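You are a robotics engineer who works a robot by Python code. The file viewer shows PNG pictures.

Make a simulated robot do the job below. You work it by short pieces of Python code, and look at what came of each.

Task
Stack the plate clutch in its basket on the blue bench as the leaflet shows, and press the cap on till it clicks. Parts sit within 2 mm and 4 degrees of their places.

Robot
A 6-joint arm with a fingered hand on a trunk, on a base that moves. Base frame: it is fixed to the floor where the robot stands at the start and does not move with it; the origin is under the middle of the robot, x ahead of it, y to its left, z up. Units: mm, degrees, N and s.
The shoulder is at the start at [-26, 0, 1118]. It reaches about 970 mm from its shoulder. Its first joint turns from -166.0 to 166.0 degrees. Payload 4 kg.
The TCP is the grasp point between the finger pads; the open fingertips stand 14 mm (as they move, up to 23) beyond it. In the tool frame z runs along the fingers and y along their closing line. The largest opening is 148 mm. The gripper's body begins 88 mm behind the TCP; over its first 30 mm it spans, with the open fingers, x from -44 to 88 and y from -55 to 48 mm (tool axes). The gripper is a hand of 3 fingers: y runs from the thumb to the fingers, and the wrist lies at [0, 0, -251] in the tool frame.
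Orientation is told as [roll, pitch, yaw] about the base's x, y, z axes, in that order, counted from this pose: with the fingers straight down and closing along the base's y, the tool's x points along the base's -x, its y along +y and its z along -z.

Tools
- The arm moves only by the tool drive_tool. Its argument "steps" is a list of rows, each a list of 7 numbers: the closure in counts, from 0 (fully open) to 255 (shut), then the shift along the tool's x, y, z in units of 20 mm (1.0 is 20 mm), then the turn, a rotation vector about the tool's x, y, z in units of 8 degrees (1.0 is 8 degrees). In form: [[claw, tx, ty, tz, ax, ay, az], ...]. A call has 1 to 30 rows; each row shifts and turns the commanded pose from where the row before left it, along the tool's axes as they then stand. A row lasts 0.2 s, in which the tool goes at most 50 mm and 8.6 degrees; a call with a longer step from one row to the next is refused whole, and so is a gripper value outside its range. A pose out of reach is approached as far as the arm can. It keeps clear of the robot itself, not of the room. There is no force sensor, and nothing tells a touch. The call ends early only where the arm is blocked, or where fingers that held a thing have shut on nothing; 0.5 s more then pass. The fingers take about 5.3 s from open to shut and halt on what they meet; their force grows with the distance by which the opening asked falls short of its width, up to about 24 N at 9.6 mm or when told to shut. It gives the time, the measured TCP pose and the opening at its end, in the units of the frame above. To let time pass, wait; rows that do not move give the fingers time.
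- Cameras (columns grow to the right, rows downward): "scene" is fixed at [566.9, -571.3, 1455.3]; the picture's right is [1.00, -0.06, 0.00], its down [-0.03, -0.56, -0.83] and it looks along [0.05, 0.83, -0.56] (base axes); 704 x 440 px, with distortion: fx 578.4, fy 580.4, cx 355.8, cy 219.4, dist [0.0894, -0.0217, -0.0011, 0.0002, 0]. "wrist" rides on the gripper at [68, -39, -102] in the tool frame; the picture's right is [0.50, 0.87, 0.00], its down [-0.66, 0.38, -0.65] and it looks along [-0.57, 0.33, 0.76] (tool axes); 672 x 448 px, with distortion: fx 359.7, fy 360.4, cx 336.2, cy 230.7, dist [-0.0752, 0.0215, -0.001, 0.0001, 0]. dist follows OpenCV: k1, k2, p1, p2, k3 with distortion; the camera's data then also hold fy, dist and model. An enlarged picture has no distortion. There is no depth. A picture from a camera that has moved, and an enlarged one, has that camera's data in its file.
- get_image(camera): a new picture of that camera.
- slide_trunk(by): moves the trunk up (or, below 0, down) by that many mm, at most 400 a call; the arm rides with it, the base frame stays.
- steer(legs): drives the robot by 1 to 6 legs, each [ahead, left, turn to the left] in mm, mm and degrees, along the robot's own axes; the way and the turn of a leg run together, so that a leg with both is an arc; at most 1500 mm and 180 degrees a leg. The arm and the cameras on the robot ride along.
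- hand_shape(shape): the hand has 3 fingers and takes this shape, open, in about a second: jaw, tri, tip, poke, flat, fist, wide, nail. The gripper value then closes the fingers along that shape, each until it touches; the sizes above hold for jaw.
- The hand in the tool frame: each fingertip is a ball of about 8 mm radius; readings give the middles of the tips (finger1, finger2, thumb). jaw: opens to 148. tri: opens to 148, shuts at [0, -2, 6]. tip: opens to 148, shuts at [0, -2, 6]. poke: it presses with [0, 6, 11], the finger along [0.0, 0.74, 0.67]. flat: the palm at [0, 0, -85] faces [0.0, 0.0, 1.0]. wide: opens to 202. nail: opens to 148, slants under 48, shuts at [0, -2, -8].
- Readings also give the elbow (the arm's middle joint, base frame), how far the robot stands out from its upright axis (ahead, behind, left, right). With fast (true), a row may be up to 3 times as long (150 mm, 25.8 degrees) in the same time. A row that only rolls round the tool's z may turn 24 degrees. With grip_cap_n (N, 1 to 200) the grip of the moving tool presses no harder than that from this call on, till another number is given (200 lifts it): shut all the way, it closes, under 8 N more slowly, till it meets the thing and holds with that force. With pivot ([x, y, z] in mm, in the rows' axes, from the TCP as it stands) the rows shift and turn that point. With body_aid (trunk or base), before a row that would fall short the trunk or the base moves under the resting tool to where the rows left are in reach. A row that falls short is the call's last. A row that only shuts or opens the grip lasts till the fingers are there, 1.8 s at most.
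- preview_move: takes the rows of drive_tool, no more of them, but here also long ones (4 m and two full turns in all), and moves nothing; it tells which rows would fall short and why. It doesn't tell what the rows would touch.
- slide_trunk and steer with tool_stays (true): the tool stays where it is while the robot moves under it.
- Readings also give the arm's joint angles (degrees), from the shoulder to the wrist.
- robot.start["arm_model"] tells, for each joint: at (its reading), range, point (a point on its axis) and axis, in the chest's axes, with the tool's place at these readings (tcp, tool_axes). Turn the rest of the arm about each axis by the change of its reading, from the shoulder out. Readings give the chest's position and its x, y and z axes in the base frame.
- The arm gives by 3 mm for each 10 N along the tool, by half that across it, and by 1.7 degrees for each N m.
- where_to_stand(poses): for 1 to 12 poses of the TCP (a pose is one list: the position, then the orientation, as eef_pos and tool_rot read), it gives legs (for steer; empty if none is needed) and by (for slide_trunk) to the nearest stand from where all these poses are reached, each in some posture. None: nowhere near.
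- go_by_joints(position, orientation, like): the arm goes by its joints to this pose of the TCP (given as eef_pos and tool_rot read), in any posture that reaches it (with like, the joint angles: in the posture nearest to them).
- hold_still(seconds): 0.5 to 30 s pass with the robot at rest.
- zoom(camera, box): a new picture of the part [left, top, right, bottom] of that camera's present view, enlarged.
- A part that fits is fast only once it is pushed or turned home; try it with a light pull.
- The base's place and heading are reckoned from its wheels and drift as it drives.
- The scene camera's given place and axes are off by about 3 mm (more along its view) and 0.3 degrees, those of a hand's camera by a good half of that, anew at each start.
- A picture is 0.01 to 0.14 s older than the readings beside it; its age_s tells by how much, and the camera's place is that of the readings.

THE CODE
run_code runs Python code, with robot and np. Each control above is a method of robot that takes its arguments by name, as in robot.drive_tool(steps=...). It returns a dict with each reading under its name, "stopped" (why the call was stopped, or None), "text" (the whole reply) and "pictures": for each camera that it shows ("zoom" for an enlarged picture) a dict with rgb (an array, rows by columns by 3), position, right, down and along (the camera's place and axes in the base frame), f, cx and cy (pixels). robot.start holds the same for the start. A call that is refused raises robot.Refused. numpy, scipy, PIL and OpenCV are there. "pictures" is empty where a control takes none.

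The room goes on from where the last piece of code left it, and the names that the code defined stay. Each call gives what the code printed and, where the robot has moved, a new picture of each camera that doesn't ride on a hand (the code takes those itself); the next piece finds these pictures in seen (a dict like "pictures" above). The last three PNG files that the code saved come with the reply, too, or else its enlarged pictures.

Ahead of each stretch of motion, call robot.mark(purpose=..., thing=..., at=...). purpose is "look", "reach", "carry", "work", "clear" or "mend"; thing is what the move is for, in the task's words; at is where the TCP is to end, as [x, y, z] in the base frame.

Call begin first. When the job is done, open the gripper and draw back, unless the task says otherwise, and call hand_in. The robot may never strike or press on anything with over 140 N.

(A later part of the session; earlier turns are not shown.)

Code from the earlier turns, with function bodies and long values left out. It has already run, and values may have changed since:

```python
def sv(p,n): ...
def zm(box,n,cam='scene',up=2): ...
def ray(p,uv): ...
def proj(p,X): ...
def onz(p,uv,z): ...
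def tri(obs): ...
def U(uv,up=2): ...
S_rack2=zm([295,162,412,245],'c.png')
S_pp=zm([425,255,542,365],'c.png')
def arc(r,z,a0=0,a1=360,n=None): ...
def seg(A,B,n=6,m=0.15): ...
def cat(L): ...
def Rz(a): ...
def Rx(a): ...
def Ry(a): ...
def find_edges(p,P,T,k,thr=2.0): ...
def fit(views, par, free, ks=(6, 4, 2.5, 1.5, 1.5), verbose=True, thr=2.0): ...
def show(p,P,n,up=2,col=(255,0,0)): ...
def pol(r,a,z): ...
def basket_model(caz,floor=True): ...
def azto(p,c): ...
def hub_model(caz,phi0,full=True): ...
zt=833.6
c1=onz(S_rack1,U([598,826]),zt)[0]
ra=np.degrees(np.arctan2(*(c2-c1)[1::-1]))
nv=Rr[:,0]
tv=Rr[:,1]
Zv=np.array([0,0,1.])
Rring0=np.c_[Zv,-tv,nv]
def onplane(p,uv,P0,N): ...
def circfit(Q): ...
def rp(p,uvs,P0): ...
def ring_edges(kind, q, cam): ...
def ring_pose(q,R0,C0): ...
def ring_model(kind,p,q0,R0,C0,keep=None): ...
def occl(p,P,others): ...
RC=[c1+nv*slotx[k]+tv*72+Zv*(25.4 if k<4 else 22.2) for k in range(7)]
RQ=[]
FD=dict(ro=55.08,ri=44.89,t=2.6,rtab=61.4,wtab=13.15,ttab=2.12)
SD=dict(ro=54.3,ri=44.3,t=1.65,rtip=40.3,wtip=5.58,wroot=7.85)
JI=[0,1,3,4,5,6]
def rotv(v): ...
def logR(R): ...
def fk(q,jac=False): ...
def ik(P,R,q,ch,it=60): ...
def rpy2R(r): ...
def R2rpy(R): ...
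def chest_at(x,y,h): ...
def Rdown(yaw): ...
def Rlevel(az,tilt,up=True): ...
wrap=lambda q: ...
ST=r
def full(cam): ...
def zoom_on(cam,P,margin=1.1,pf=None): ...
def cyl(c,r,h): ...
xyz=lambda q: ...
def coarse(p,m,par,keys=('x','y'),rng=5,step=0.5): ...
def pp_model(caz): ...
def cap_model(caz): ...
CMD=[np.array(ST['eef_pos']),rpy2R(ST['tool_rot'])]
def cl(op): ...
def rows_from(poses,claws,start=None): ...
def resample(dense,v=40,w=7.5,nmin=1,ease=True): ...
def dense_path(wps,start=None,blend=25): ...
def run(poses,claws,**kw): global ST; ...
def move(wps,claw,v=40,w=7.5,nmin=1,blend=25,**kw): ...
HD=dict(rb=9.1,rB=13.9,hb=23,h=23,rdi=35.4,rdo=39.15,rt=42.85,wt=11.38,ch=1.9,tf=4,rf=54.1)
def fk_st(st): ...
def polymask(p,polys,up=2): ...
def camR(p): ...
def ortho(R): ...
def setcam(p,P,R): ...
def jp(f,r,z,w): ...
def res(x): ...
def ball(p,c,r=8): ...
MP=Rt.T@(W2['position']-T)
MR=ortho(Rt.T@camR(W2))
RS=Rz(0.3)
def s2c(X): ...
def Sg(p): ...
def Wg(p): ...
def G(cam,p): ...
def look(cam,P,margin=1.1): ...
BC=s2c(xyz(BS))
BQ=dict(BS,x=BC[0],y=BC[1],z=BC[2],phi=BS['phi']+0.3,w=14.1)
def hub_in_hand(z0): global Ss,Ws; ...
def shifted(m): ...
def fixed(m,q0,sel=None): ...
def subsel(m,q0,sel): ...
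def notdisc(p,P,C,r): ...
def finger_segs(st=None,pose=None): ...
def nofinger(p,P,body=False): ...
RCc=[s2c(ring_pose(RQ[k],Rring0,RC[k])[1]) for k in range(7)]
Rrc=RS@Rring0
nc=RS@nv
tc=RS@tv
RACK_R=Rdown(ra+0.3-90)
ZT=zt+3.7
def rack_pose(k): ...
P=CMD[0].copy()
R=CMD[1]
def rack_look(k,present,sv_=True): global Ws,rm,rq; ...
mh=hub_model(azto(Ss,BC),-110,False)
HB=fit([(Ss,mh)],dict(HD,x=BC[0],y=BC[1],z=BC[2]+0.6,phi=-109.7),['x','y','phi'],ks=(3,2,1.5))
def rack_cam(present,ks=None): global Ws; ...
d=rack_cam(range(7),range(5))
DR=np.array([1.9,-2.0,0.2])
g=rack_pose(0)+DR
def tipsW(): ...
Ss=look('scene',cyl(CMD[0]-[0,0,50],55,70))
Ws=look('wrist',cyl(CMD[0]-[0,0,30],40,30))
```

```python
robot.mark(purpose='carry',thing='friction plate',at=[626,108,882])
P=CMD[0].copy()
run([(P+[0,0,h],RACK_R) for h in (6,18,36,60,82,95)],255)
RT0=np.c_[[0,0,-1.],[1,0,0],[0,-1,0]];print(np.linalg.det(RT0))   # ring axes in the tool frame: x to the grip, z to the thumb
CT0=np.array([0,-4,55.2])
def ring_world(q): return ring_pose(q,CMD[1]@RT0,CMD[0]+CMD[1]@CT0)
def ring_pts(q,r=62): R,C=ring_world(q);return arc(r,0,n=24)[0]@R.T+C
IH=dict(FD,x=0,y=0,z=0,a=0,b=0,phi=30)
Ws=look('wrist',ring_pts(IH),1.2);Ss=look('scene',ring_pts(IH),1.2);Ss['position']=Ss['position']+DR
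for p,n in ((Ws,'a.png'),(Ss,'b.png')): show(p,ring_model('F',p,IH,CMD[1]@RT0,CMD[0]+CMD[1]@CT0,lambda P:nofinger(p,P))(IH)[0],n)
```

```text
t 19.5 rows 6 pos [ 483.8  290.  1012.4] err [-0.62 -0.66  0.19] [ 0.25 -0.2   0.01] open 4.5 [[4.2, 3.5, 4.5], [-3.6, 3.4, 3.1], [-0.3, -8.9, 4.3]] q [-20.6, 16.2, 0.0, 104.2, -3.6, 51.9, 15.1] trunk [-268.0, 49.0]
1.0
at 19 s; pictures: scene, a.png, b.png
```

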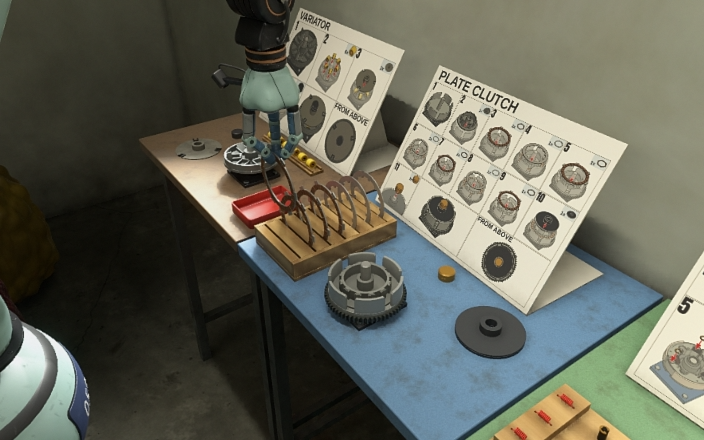

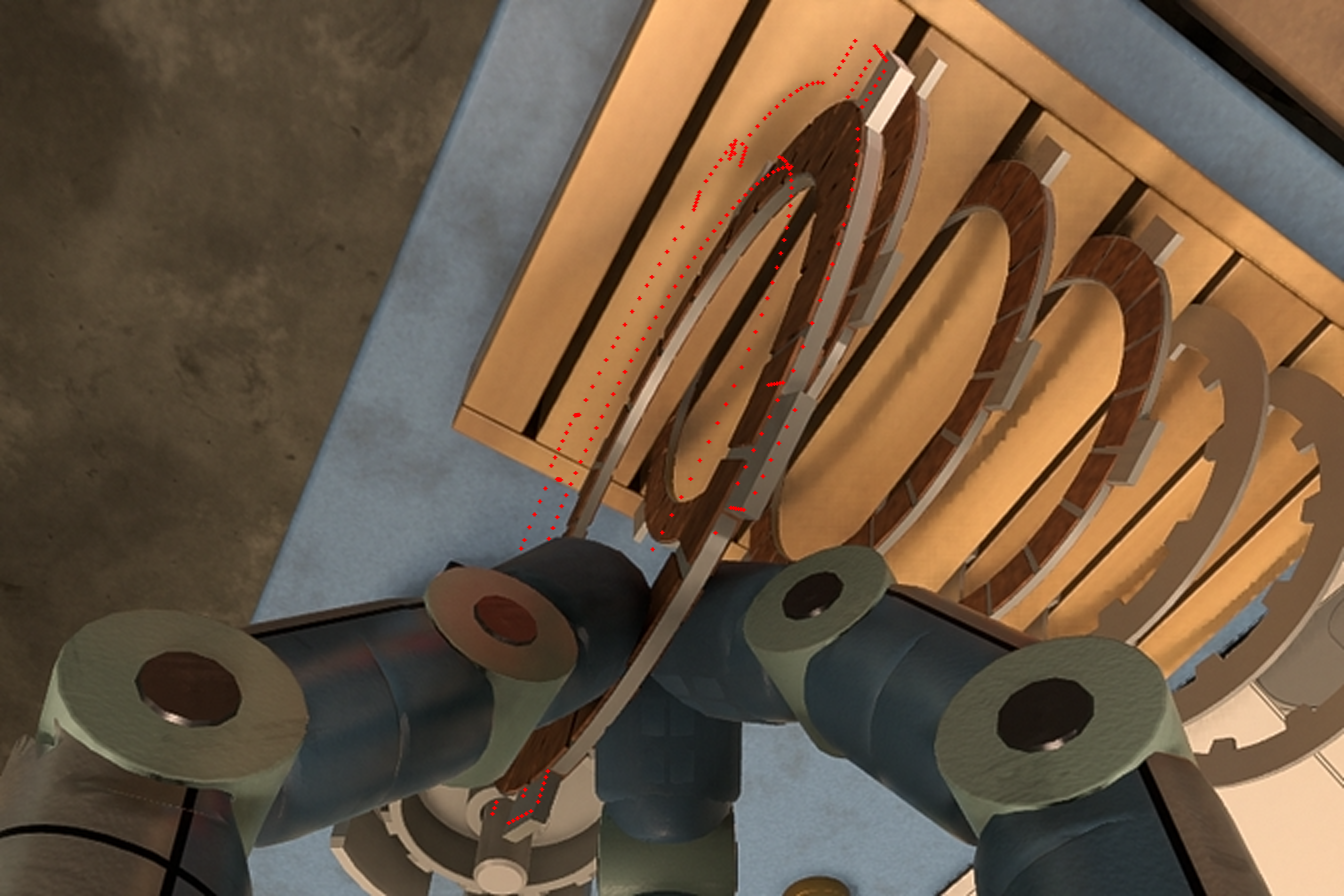

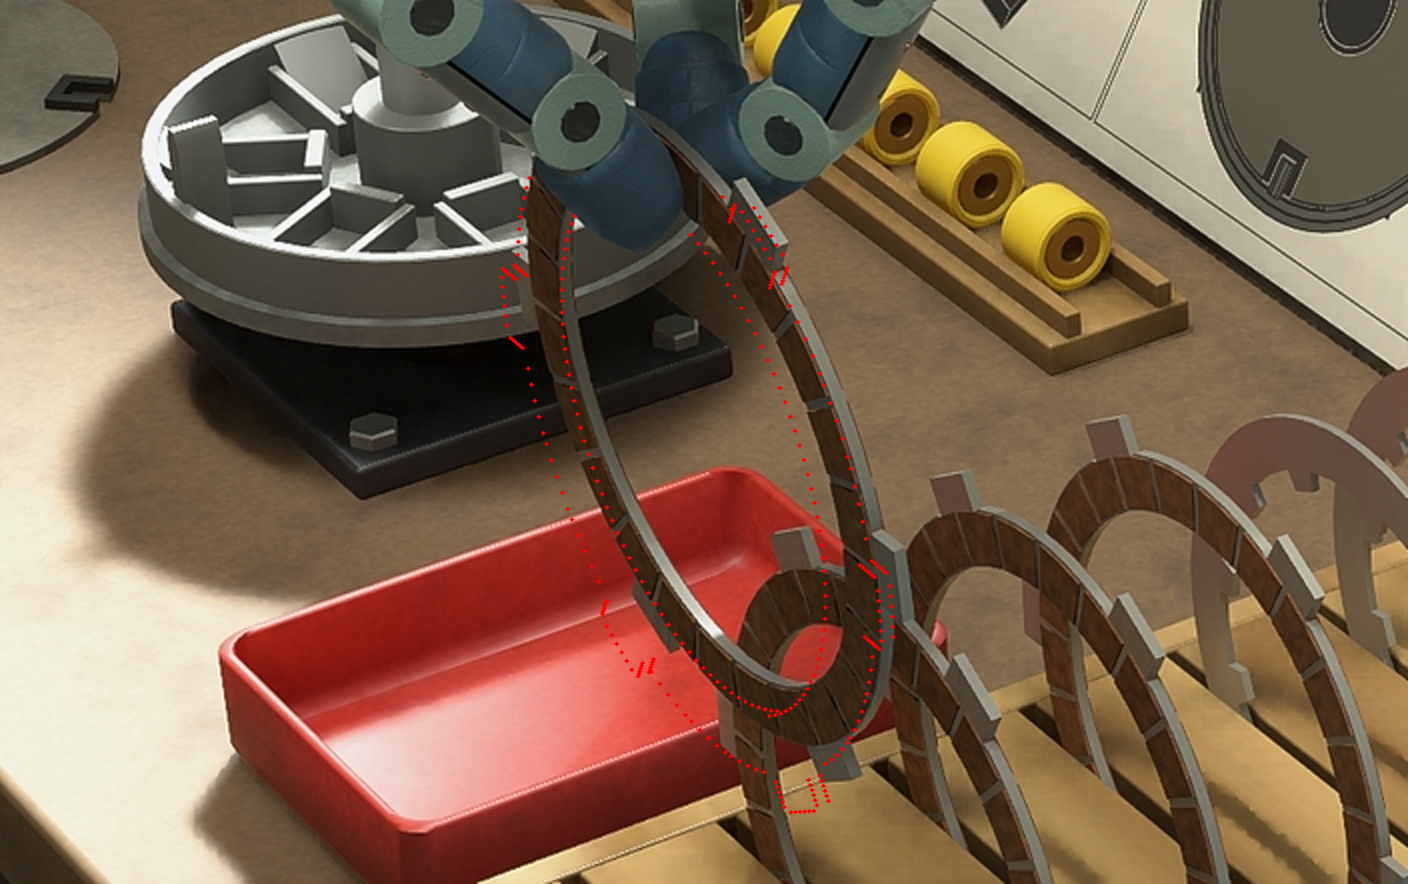

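```python
def ring_pose(q,R0,C0):
    R=R0@Rx(q['a'])@Ry(q['b']);L=q.get('L',0)
    return R@Rz(q['phi']),C0+R0@[q['x']+L,q['y'],q['z']]-R@[L,0,0]
def hand_ring_model(kind,p,q,keep=None,body=False):
    return ring_model(kind,p,q,CMD[1]@RT0,CMD[0]+CMD[1]@CT0,lambda P:nofinger(p,P,body)&(keep(P) if keep else True))
IH=dict(FD,x=2,y=0,z=0,a=0,b=-4,phi=30,L=50)
mS_=hand_ring_model('F',Ss,IH);IH=coarse(Ss,mS_,IH,('x','z','b'),2.5,0.5)
vs=[(Ws,hand_ring_model('F',Ws,IH)),(Ss,hand_ring_model('F',Ss,IH))]
IH=fit(vs,IH,['x','y','z','a','b','phi'],ks=(5,4,3,2,1.5))
for (p,m),n in zip(vs,('a.png','b.png')): show(p,m(IH)[0],n)
R,C=ring_world(IH);print((tipsW()-C)@(R@Rz(-IH['phi'])))
CH=(np.array(ST['chest position']),ortho(np.array(ST['chest axes']).T))
def jnow(): return np.array(ST['joint angles'])[JI]
def fkw(q): P,R=fk(q);return CH[0]+CH[1]@P,ortho(CH[1]@R)
qa,_=ik(*CMD,jnow(),CH)
Ppre=BC+pol(50,272.7,0)+Zv*95;qb,e=ik(Ppre,Rlevel(92.7,12),[40,55,100,75,85,15],CH);print(qa,qb,e)
for u in np.linspace(0,1,11):
    P,R=fkw(qa+u*(qb-qa));print(u.round(1),P,P+R@[0,0,110],R[:,2],R[:,1])
```

```text
n 455 med 0.32 inl 0.78 {'x': 2.01, 'y': 1.54, 'z': -1.16, 'a': 0.49, 'b': -3.19, 'phi': 30.64}
[[48.33  2.6  -6.28]
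 [49.74 -5.19 -6.2 ]
 [49.23 -1.79  6.12]]
[-20.52  16.35 103.86  -3.53  52.34  15.06] [33.96 51.68 99.74 76.98 86.98 20.67] 0.02021812933484111
0.0 [ 484.41  290.66 1012.21] [484.41 290.66 902.21] [-0.  0. -1.] [0.84 0.54 0.  ]
0.1 [481.71 265.78 985.39] [464.64 265.9  876.73] [-0.16  0.   -0.99] [ 0.92  0.37 -0.14]
0.2 [478.44 246.28 964.28] [445.34 251.33 859.5 ] [-0.3   0.05 -0.95] [ 0.94  0.2  -0.29]
0.3 [477.15 231.86 948.46] [430.56 246.3  849.87] [-0.42  0.13 -0.9 ] [ 0.91  0.03 -0.42]
0.4 [480.14 221.35 937.33] [423.88 248.87 846.9 ] [-0.51  0.25 -0.82] [ 0.83 -0.12 -0.55]
0.5 [489.13 212.86 930.12] [428.09 256.02 849.43] [-0.55  0.39 -0.73] [ 0.71 -0.24 -0.66]
0.6 [505.1  203.92 926.  ] [444.82 263.86 856.2 ] [-0.55  0.54 -0.63] [ 0.56 -0.32 -0.76]
0.7 [528.12 191.79 924.08] [474.32 268.09 865.89] [-0.49  0.69 -0.53] [ 0.41 -0.36 -0.84]
0.8 [557.26 173.75 923.51] [515.41 264.36 877.26] [-0.38  0.82 -0.42] [ 0.25 -0.34 -0.9 ]
0.9 [590.69 147.39 923.51] [565.47 248.79 889.14] [-0.23  0.92 -0.31] [ 0.12 -0.29 -0.95]
1.0 [625.76 110.89 923.41] [620.69 218.37 900.54] [-0.05  0.98 -0.21] [ 0.01 -0.21 -0.98]
at 19 s; pictures: a.png, b.png
```

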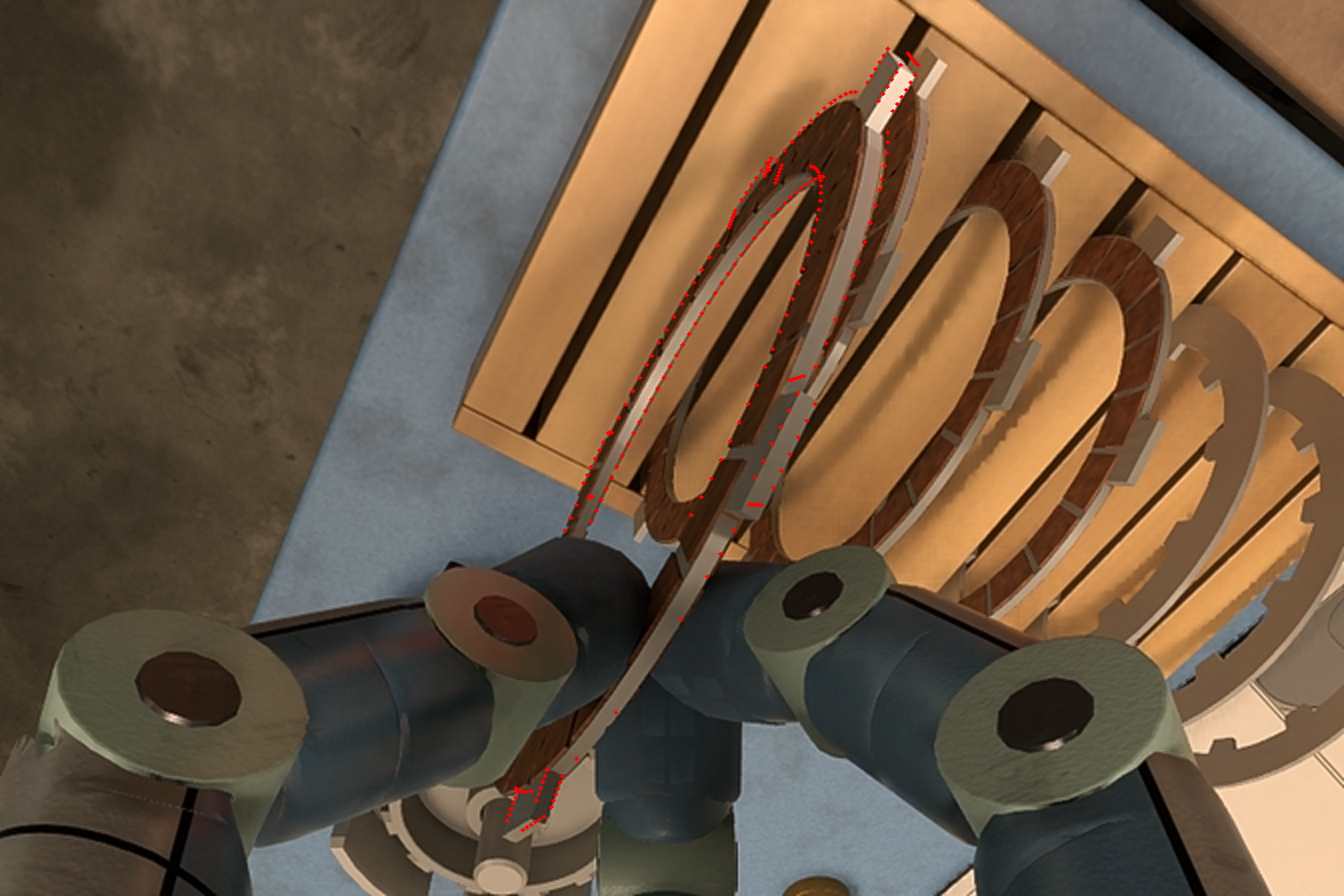

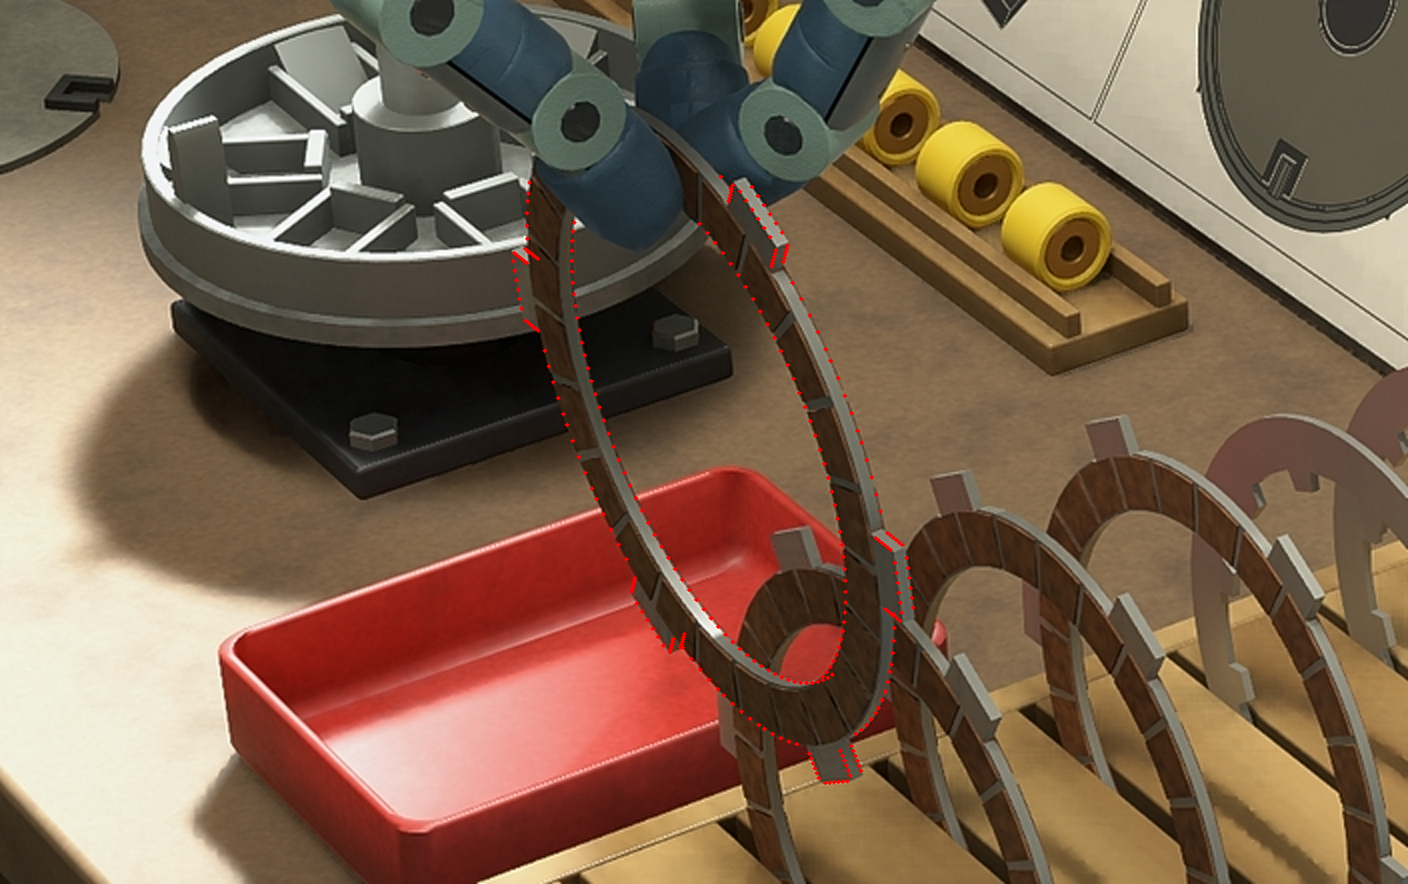

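```python
from scipy.spatial import cKDTree
present=[1,2,3,4,5,6]
def obstacles(present):
    O=[arc(r,0,n=60)[0]@Rrc.T+RCc[k]+DR for k in present for r in ((45,55,61) if k<4 else (41,54))]
    c=s2c(c1);O+=[np.array([c+nc*a+tc*b for a in np.arange(0,231,10) for b in np.arange(0,145,12)])]
    O+=[arc(60,29,n=60)[0]+BC,arc(8.5,52,n=12)[0]+BC]
    A=s2c(onz(S_pp,U([1048,490]),795)[0]);B=s2c(onz(S_rack2,U([944,422]),795)[0])
    O+=[np.array([A+u*(B-A)+Zv*h+nc*h*0.15 for u in np.linspace(0,1,40) for h in np.arange(0,270,10)])]
    return cKDTree(np.vstack(O))
def swing(A,B,zpow=2.5,n=30):
    out=[];rv=logR(A[1].T@B[1])
    for u in np.linspace(0,1,n):
        P=A[0]+(B[0]-A[0])*u;P[2]=A[0][2]+(B[0][2]-A[0][2])*u**zpow;out.append((P,A[1]@rotv(u*rv)))
    return out
ringT=arc(61,0,n=48)[0]@RT0.T+CT0
def check(ps,present,ring=True,pr=False):
    tr=obstacles(present);q=jnow();out=[];qs=[]
    for P,R in ps:
        q,e=ik(P,R,q,CH);qs.append(q)
        dh=min(tr.query(a+u*(b-a))[0]-r for a,b,r in finger_segs(pose=(P,R))+[(P+R@[0,0,-120],P+R@[0,0,-260],70),(P+R@[0,0,-110],P+R@[75,-43,-110],22)] for u in (0,.5,1))
        out.append((round(tr.query(ringT@R.T+P)[0].min()) if ring else 0,round(dh)))
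    qs=np.array(qs);print('clear',out,'max dq',abs(np.diff(qs,axis=0)).max(0),'min',qs.min(0),'max',qs.max(0))
PRE=(BC+pol(52,272.7,0)+Zv*100,Rlevel(92.7,12))
A=(CMD[0].copy(),CMD[1]);dn=swing(A,PRE);dn=[(P+Zv*25*np.sin(np.pi*u**0.6),R) for (P,R),u in zip(dn,np.linspace(0,1,30))]
ps=resample(dn,40,8);check(ps,present)
print(robot.preview_move(steps=rows_from(ps,255))['text'])
```

```text
clear [(33, 85), (34, 92), (34, 98), (34, 102), (34, 106), (34, 109), (33, 112), (32, 115), (31, 118), (30, 120), (31, 115), (32, 105), (35, 95), (39, 86), (44, 75), (51, 65), (60, 55), (54, 50), (51, 49)] max dq [4.33 2.9  1.4  6.16 2.99 1.88] min [-18.59  16.02  96.58  -0.34  54.28   7.8 ] max [ 34.22  51.07 102.84  76.74  87.19  21.04]
every row is in reach
fingertips at the last pose, as now bent (base frame): [[630.0, 112.0, 925.0], [623.0, 111.0, 925.0], [625.0, 115.0, 936.0]]
at 19 s; pictures: scene
```

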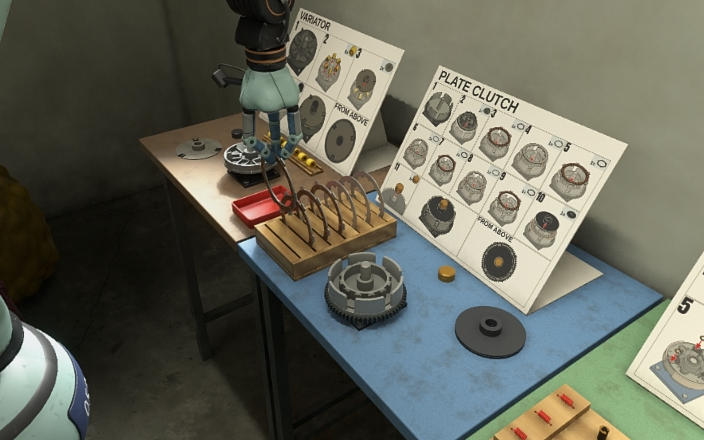

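```python
PRE=(BC+pol(52,272.7,0)+Zv*88,Rlevel(92.7,12))
dn=swing(A,PRE,3);dn=[(P+Zv*12*np.sin(np.pi*u**0.6),R) for (P,R),u in zip(dn,np.linspace(0,1,30))]
ps=resample(dn,40,8);check(ps,present)
run(ps,255)
def both(q,names=('a.png','b.png'),kind='F'):
    global Ws,Ss
    Q=np.vstack([ring_pts(q),cyl(BC,62,29)]);Ws=look('wrist',Q,1.05);Ss=look('scene',Q,1.05)
    if names:
        for p,n in zip((Ws,Ss),names): show(p,[hand_ring_model(kind,p,q)(q)[0],basket_model(azto(p,BC),False)(BQ)[0]],n)
both(IH)
```

```text
clear [(33, 81), (33, 85), (32, 88), (30, 92), (29, 95), (27, 99), (25, 102), (24, 106), (24, 110), (24, 114), (25, 109), (27, 99), (30, 90), (34, 81), (40, 69), (47, 58), (53, 47), (43, 42), (39, 37)] max dq [4.33 3.16 1.21 6.26 2.79 2.02] min [-18.57  16.33  96.86  -0.33  53.71   7.01] max [ 34.11  52.67 103.1   76.87  86.95  20.22]
t 23.6 rows 19 pos [626.2 107.2 917.6] err [ 0.34 -1.69  1.2 ] [0.2  0.01 0.2 ] open 4.5 [[4.2, 3.5, 4.5], [-3.6, 3.4, 3.1], [-0.6, -9.8, 5.7]] q [34.3, 52.9, 0.0, 98.7, 76.6, 87.4, 20.4] trunk [-268.0, 49.0]
at 24 s; pictures: scene, a.png, b.png
```

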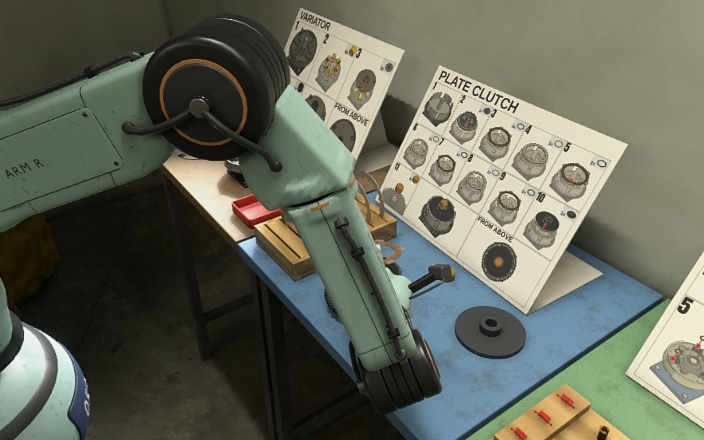

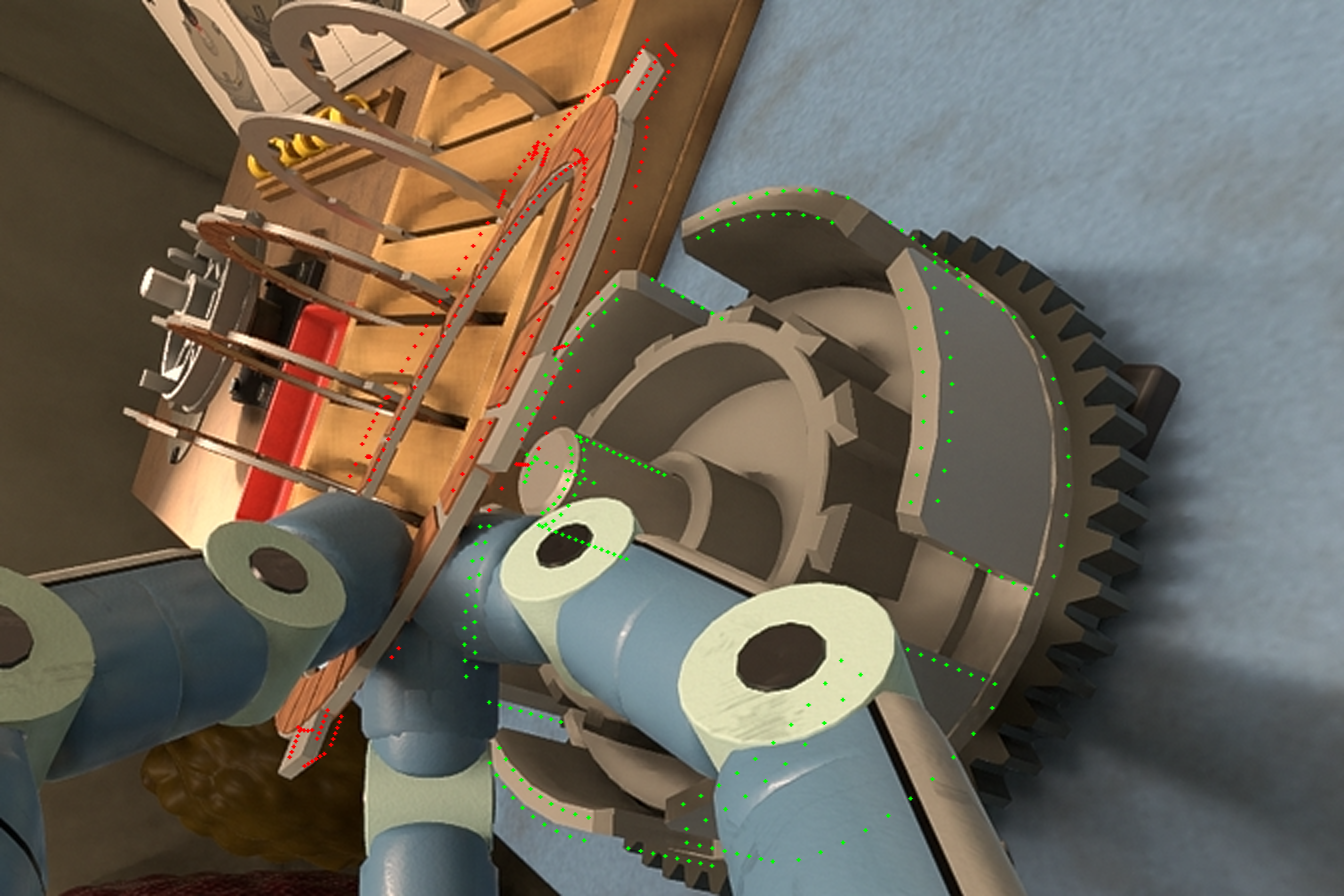

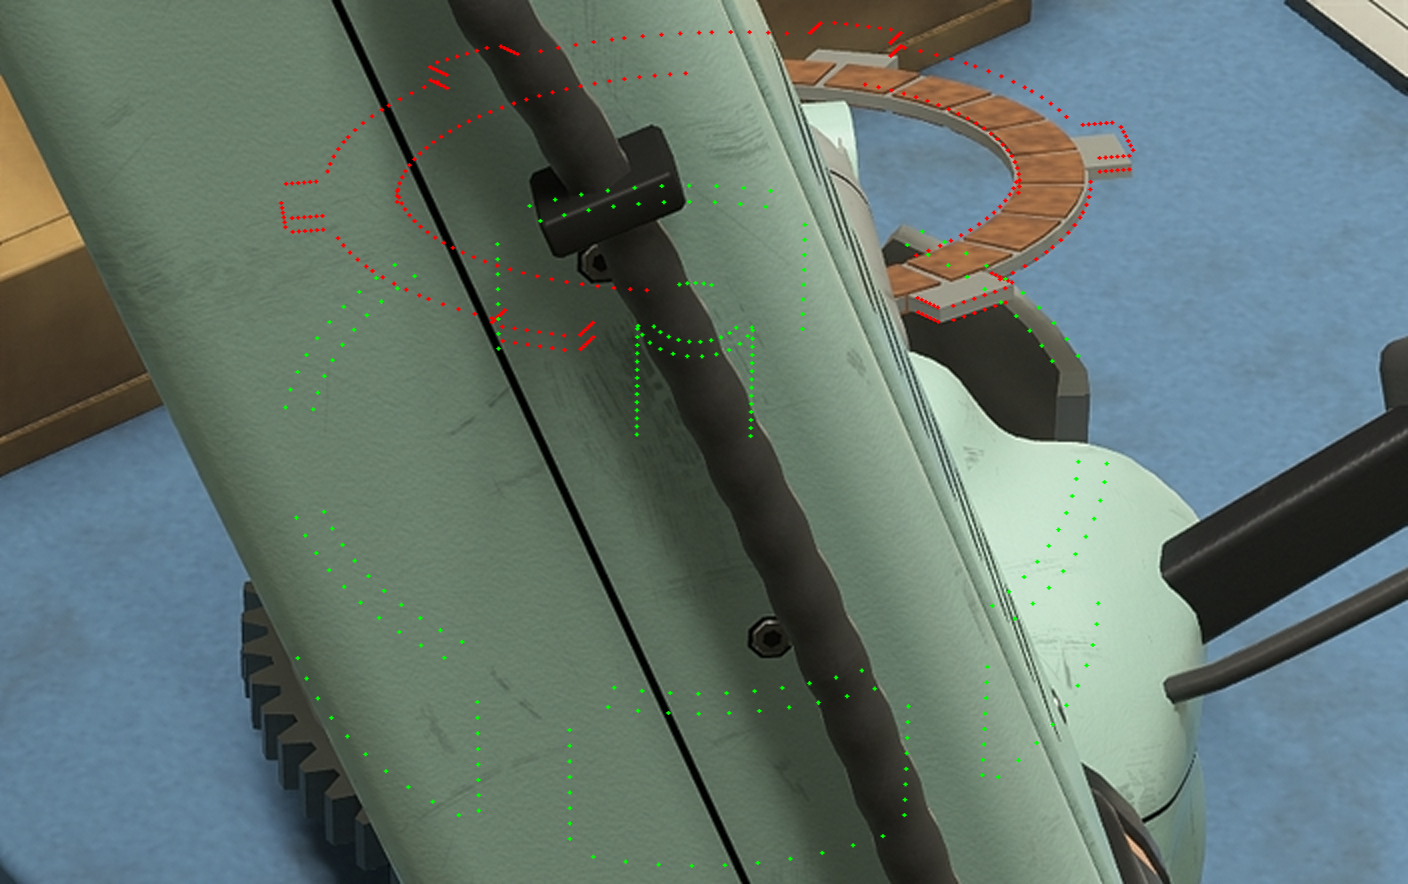

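```python
STACK=[4.6]
def solid(X,ringq=None,kind='F'):
    Y=X-BC;r=np.hypot(Y[...,0],Y[...,1]);z=Y[...,2];a=np.degrees(np.arctan2(Y[...,1],Y[...,0]))
    da=np.radians((a-BQ['phi']+30)%60-30);s=(r>57.3)&(r<61)&(z<28.8)&(abs(r*np.sin(da))>7.3)
    dh=np.radians((a-HB['phi']+15)%30-15)
    s|=(z<23.3)&(((r>35.9)&(r<38.7))|(r<13.4))|((z<21.4)&(r>36)&(r<42.3)&(abs(r*np.sin(dh))<5.1))
    s|=(r<8.3)&(z<50.6);s|=(r<54)&(r>36)&(z<STACK[0]+0.5);s|=(r<61)&(z<-0.3)
    if ringq is not None:
        R,C=ring_world(ringq);Y=(X-C)@R;r=np.hypot(Y[...,0],Y[...,1]);s|=(abs(Y[...,2])<3.2)&(r>40)&(r<(62 if kind=='F' else 56))
    return s
def visible(p,P,ringq=None,kind='F'):
    d=p['position']-P;d/=np.linalg.norm(d,axis=1,keepdims=True);t=np.r_[np.arange(0.8,20,0.6),np.arange(20,320,1.5)]
    return ~solid(P[:,None]+d[:,None]*t[None,:,None],ringq,kind).any(1)
def fixed_edges(p):
    L=[];q=BQ;caz=azto(p,BC)
    for k in range(6):
        a=q['phi']+60*k;hi=np.degrees(np.arcsin(q['w']/2/q['ri']));ho=np.degrees(np.arcsin(q['wo']/2/q['ro']))
        L+=[arc(q['ri'],q['h'],a+11,a+49,14),arc(q['ro'],q['h'],a+11,a+49,14)]
        for s in (1,-1): L+=[seg(pol(q['ro'],a+s*ho,1),pol(q['ro'],a+s*ho,q['h']-3),10,0.08),seg(pol(q['ri'],a+s*hi,1),pol(q['ri'],a+s*hi,q['h']-3),10,0.08)]
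    D=np.linalg.norm((p['position']-BC)[:2]);aa=np.degrees(np.arccos(8.46/D))
    for s in (1,-1): L.append(seg(pol(q['rs'],caz+s*aa,25),pol(q['rs'],caz+s*aa,q['hs']-2),14,0.05))
    L+=[arc(q['rs'],q['hs']-q['ch'],caz-80,caz+80,12),arc(q['rs']-q['ch'],q['hs'],0,350,20)]
    P,T=cat(L);P=P+BC;q=HB;L=[arc(q['rdi'],q['h'],0,356,70),arc(q['rB'],q['h'],0,350,24)]
    for k in range(12):
        a=q['phi']+30*k;R=Rz(a);L.append(arc(q['rdo'],q['h'],a+11,a+19,3));zc=q['h']-q['ch']
        L+=[seg(R@[q['rt'],s*q['wt']/2,4],R@[q['rt'],s*q['wt']/2,zc],7,0.1) for s in (1,-1)]+[seg(R@[q['rt'],q['wt']/2,zc],R@[q['rt'],-q['wt']/2,zc],4)]
    P2,T2=cat(L);return np.vstack([P,P2+xyz(HB)]),np.vstack([T,T2])
def locate_cam(p,ringq,kind,init=None,rot=True,name=None):
    # returns the correction that puts the picture's camera in the basket's frame
    P,T=fixed_edges(p);k=visible(p,P,ringq,kind)&nofinger(p,P);P,T=P[k],T[k];c0=BC+[0,0,25]
    def m(q):
        R=rotv(np.radians([q['rx'],q['ry'],q['rz']]));return (P-c0)@R.T+c0+xyz(q),T@R.T
    q=init or dict(x=0,y=0,z=0,rx=0,ry=0,rz=0)
    q=coarse(p,m,q,('x','y','z'),3 if init is None else 1.5,0.75 if init is None else 0.5)
    q=fit([(p,m)],q,['x','y','z'],ks=(4,3,2,1.5),verbose=not rot)
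    if rot:q=fit([(p,m)],q,['x','y','z','rx','ry','rz'],ks=(2,1.5,1.5))
    if name: show(p,m(q)[0],name)
    R=rotv(np.radians([q['rx'],q['ry'],q['rz']]))
    return q,(R.T,c0-R.T@(c0+xyz(q)))   # X_basketframe = A X_cmdframe + t
def Wg(p): return setcam(p,CMD[0]+CMD[1]@MP,CMD[1]@MR)
Ws=Wg(Ws)
cq,AT=locate_cam(Ws,IH,'F',name='c.png')
def to_cmd(p,AT): A,t=AT;return setcam(p,A.T@(p['position']-t),A.T@camR(p))
def armfree(p,P,rad=52):
    E=np.array(ST['elbow']);W=CMD[0]+CMD[1]@[0,0,-251];q=jnow();pt=fk(q,True)[3];F=CH[0]+CH[1]@pt[3];F=W+(F-W)*1.4
    d=P-p['position'];d/=np.linalg.norm(d,axis=1,keepdims=True);ok=np.ones(len(P),bool)
    for u in np.linspace(0,1,40):
        c=F+u*(W-F)-p['position'];ok&=np.linalg.norm(c-d*(d@c)[:,None],axis=1)>rad
    return ok
Sc=to_cmd(Ss,AT)
q=dict(IH,b=-7,z=0,y=0);mW_=hand_ring_model('F',Ws,q);q=coarse(Ws,mW_,q,('a','z','b'),3,0.5);print(q)
vs=[(Ws,hand_ring_model('F',Ws,q)),(Sc,hand_ring_model('F',Sc,q,lambda P:armfree(Sc,P,42)))]
for (p,m),n in zip(vs,('a.png','b.png')): show(p,m(q)[0],n)
```

```text
n 304 med 0.4 inl 0.74 {'x': 0.06, 'y': 2.45, 'z': -0.42, 'rx': -0.12, 'ry': 0.06, 'rz': -0.25}
{'ro': 55.08, 'ri': 44.89, 't': 2.6, 'rtab': 61.4, 'wtab': 13.15, 'ttab': 2.12, 'x': 2.014430764186554, 'y': 0, 'z': np.float64(-0.5), 'a': np.float64(1.494572761384227), 'b': np.float64(-5.5), 'phi': 30.644220810977213, 'L': 50}
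at 24 s; pictures: c.png, a.png, b.png
```

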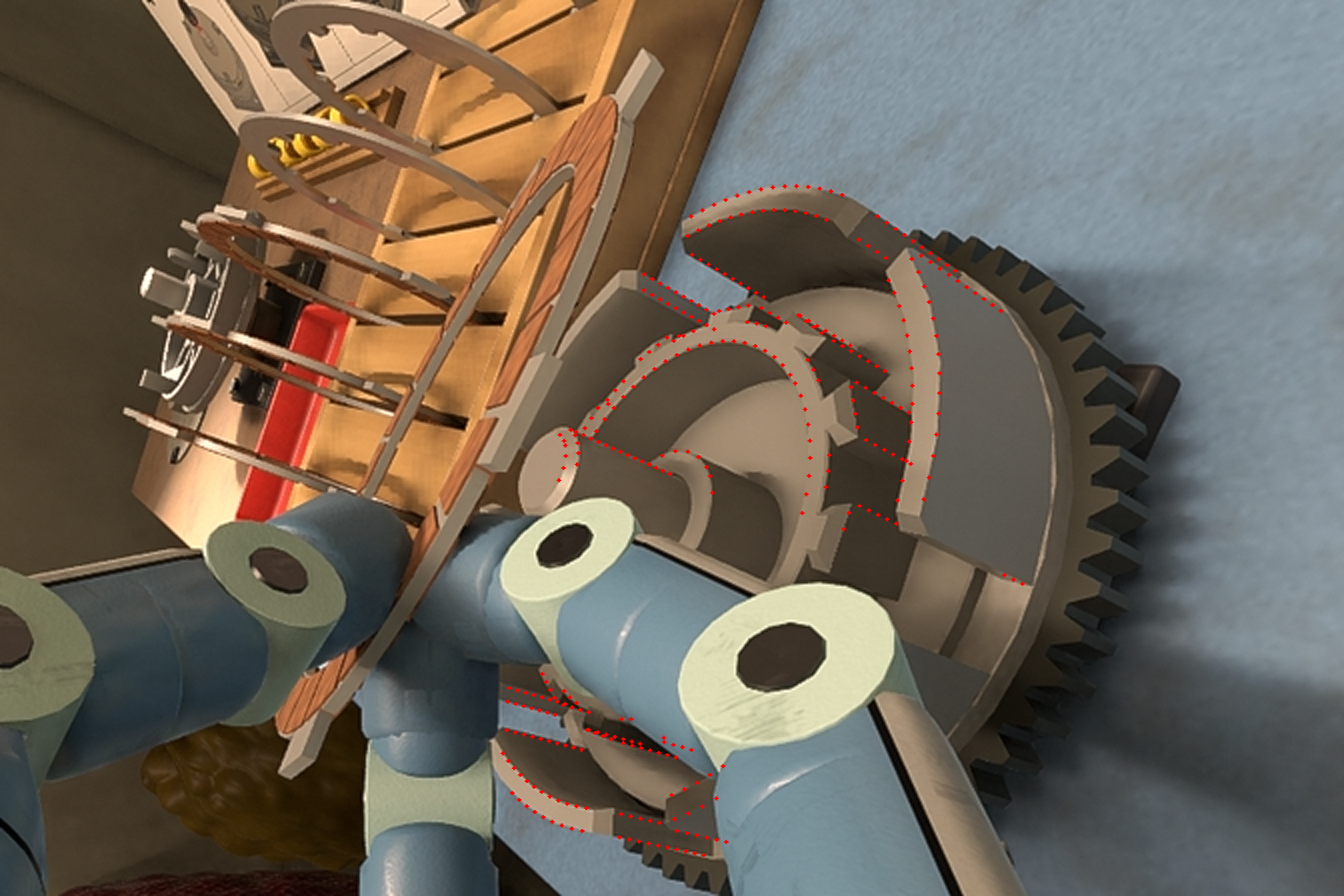

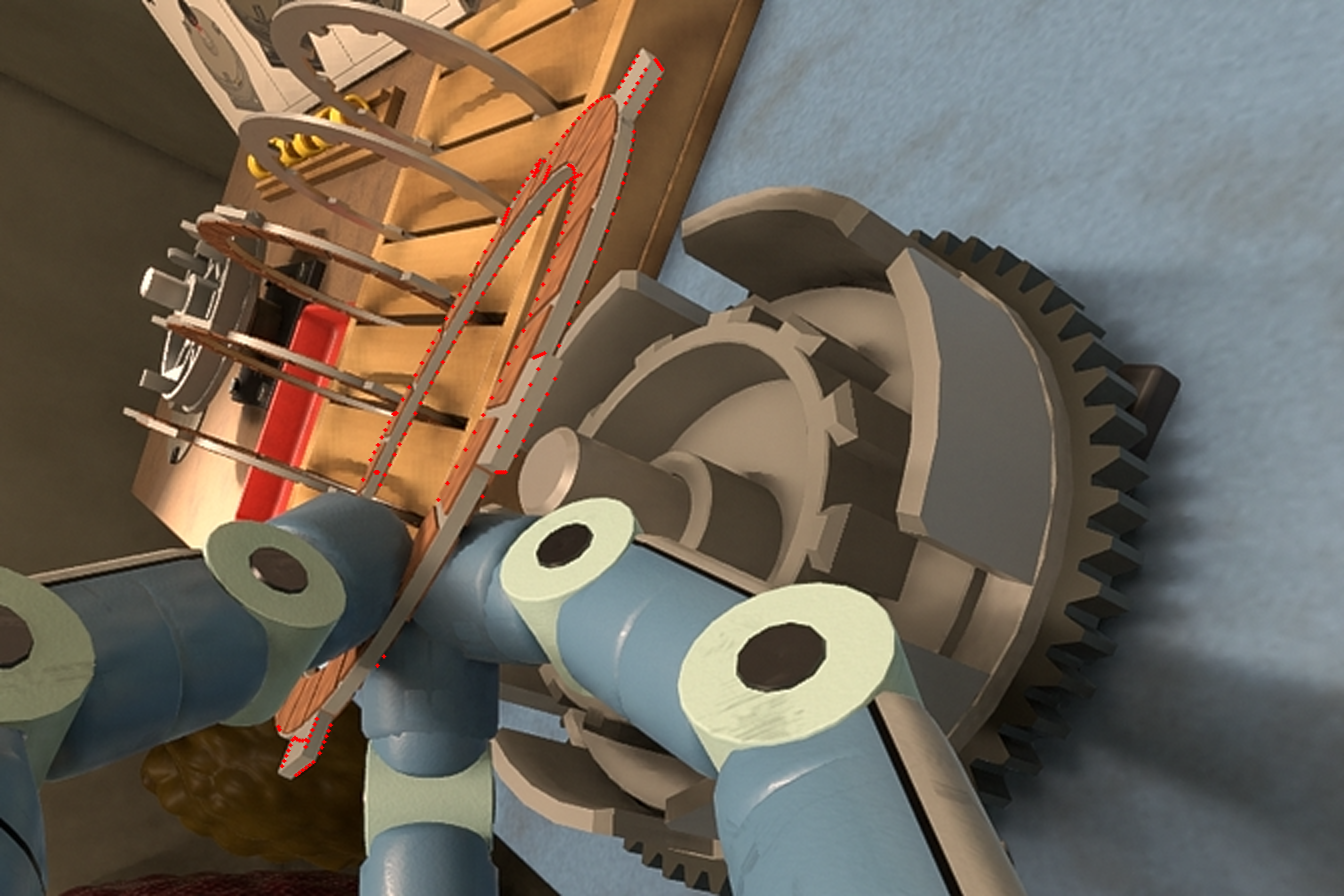

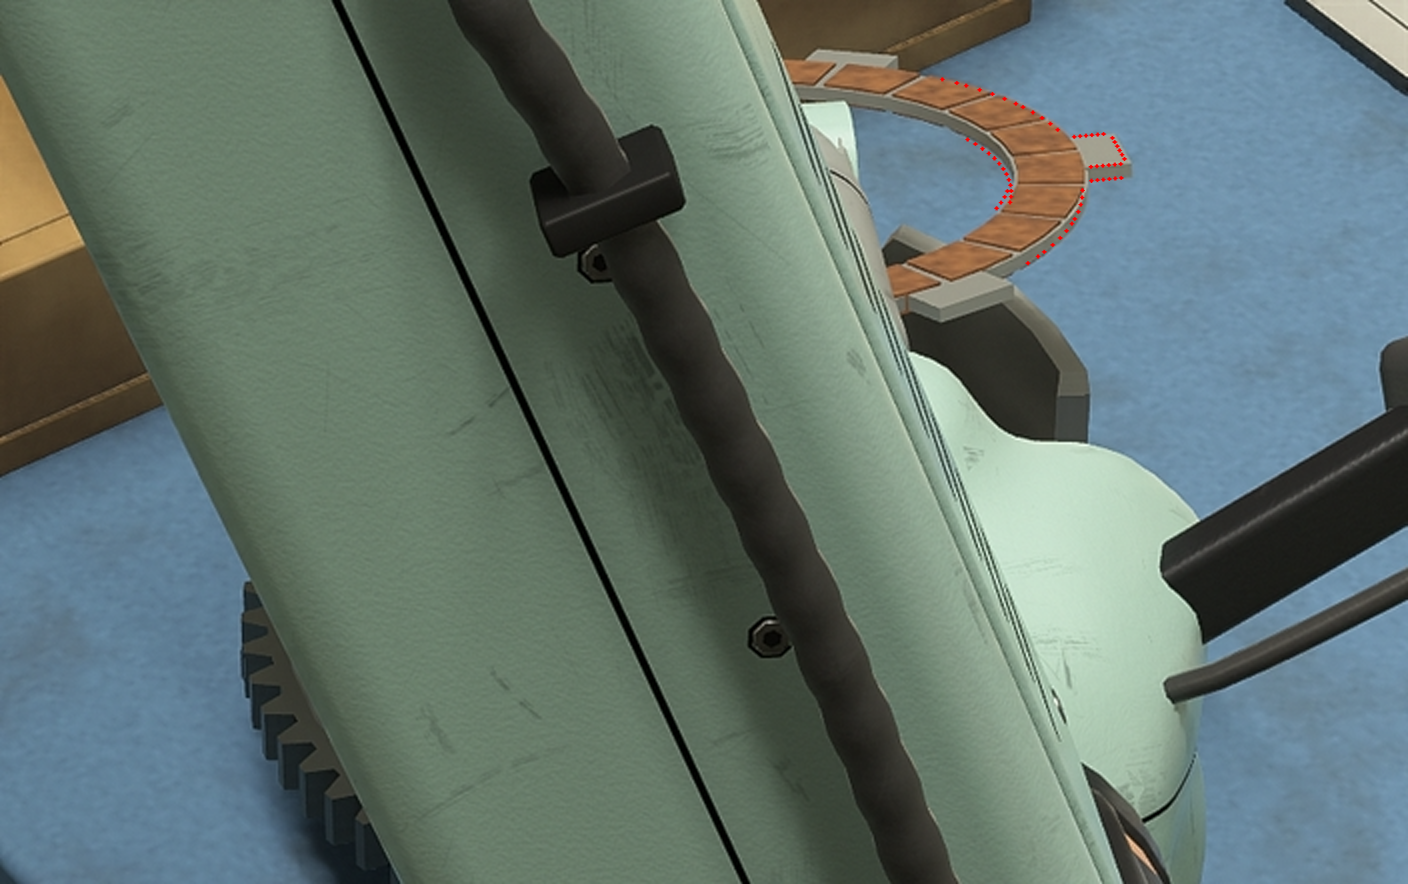

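```python
def ring_all(kind):
    L=[]
    if kind=='F':
        h=1.06;w=13.15/2
        for k in range(6):
            a=60*k;R=Rz(a)
            for s in (1,-1):
                L+=[arc(55.1,s*1.2,a+8.5,a+51.5,14),arc(44.85,s*1.2,a+1,a+58,14),seg(R@[61.4,-w,s*h],R@[61.4,w,s*h],7,0.1)]
                L+=[seg(R@[55.2,u*w,s*h],R@[61.4,u*w,s*h],7) for u in (1,-1)]+[seg(R@[61.4,s*w,-h],R@[61.4,s*w,h],7,0.25)]
    else:
        h=SD['t']/2
        for k in range(12):
            a=30*k;R=Rz(a);w=SD['wtip']/2
            for s in (1,-1):
                L+=[arc(SD['ro'],s*h,a,a+26.25,8),arc(SD['ri'],s*h,a+8,a+22,5),seg(R@[SD['rtip'],-w,s*h],R@[SD['rtip'],w,s*h],4,0.2)]
                L+=[seg(R@[SD['rtip'],u*w,s*h],R@[44.2,u*SD['wroot']/2,s*h],4,0.2) for u in (1,-1)]+[seg(R@[SD['rtip'],s*w,-h],R@[SD['rtip'],s*w,h],3,0.3)]
    return cat(L)
def ring_solid(kind,Y):
    r=np.hypot(Y[...,0],Y[...,1]);a=np.degrees(np.arctan2(Y[...,1],Y[...,0]));z=abs(Y[...,2])
    if kind=='F':
        d=np.radians((a+30)%60-30);return ((z<1.19)&(r>44.87)&(r<55.08))|((z<1.05)&(r>50)&(r*np.cos(d)<61.38)&(abs(r*np.sin(d))<6.56))
    d=np.radians((a+15)%30-15);x=r*np.cos(d)
    return (z<SD['t']/2-.01)&(r<SD['ro']-.02)&((r>SD['ri']+.02)|((x>SD['rtip']+.02)&(abs(r*np.sin(d))<SD['wtip']/2-.02+(x-SD['rtip'])*0.29)))
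def ring_model(kind,p,q0,R0,C0,keep=None):
    R,C=ring_pose(q0,R0,C0);cam=R.T@(p['position']-C);P,T=ring_all(kind)
    d=cam-P;d/=np.linalg.norm(d,axis=1,keepdims=True);t=np.r_[0.15,0.3,np.arange(0.5,12,0.5),np.arange(12,125,1.5)]
    sel=~ring_solid(kind,P[:,None]+d[:,None]*t[None,:,None]).any(1)
    if keep is not None: sel&=keep(P@R.T+C)
    P,T=P[sel],T[sel]
    def m(q):
        R,C=ring_pose(q,R0,C0);return P@R.T+C,T@R.T
    return m
def report(q,AT,az=92.7):
    R,C=ring_world(q);R=AT[0]@R;C=AT[0]@C+AT[1];N=R[:,2];ax=np.cross(N,Zv);ang=np.arcsin(np.linalg.norm(ax));Rf=rotv(ax/np.linalg.norm(ax)*ang)@R
    Nl=Rz(-az)@N;print('centre(far,left,z)',Rz(-az)@(C-BC),'pitch',np.degrees(np.arcsin(Nl[0])).round(2),'roll',np.degrees(np.arcsin(Nl[1])).round(2),'yaw',(np.degrees(np.arctan2(Rf[1,0],Rf[0,0]))%60).round(2))
Wr=look('wrist',ring_pts(q),1.03)
F6=['x','y','z','a','b','phi']
vs=[(Wr,hand_ring_model('F',Wr,q)),(Sc,hand_ring_model('F',Sc,q,lambda P:armfree(Sc,P,33)))]
q1=fit(vs[:1],q,F6,ks=(3,2,1.5,1.5));report(q1,AT)
q2=fit(vs,q1,F6,ks=(3,2,1.5,1.5));report(q2,AT)
for (p,m),n in zip(vs,('a.png','b.png')): show(p,m(q2)[0],n)
```

```text
n 302 med 0.25 inl 0.78 {'x': 2.78, 'y': 0.29, 'z': -0.16, 'a': 1.4, 'b': -5.49, 'phi': 30.66}
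centre(far,left,z) [-3.7  -0.19 76.64] pitch 17.36 roll 1.54 yaw 3.68
n 467 med 0.36 inl 0.79 {'x': 2.84, 'y': 0.39, 'z': -0.13, 'a': 1.45, 'b': -5.5, 'phi': 30.59}
centre(far,left,z) [-3.75 -0.29 76.68] pitch 17.37 roll 1.58 yaw 3.61
at 24 s; pictures: a.png, b.png
```

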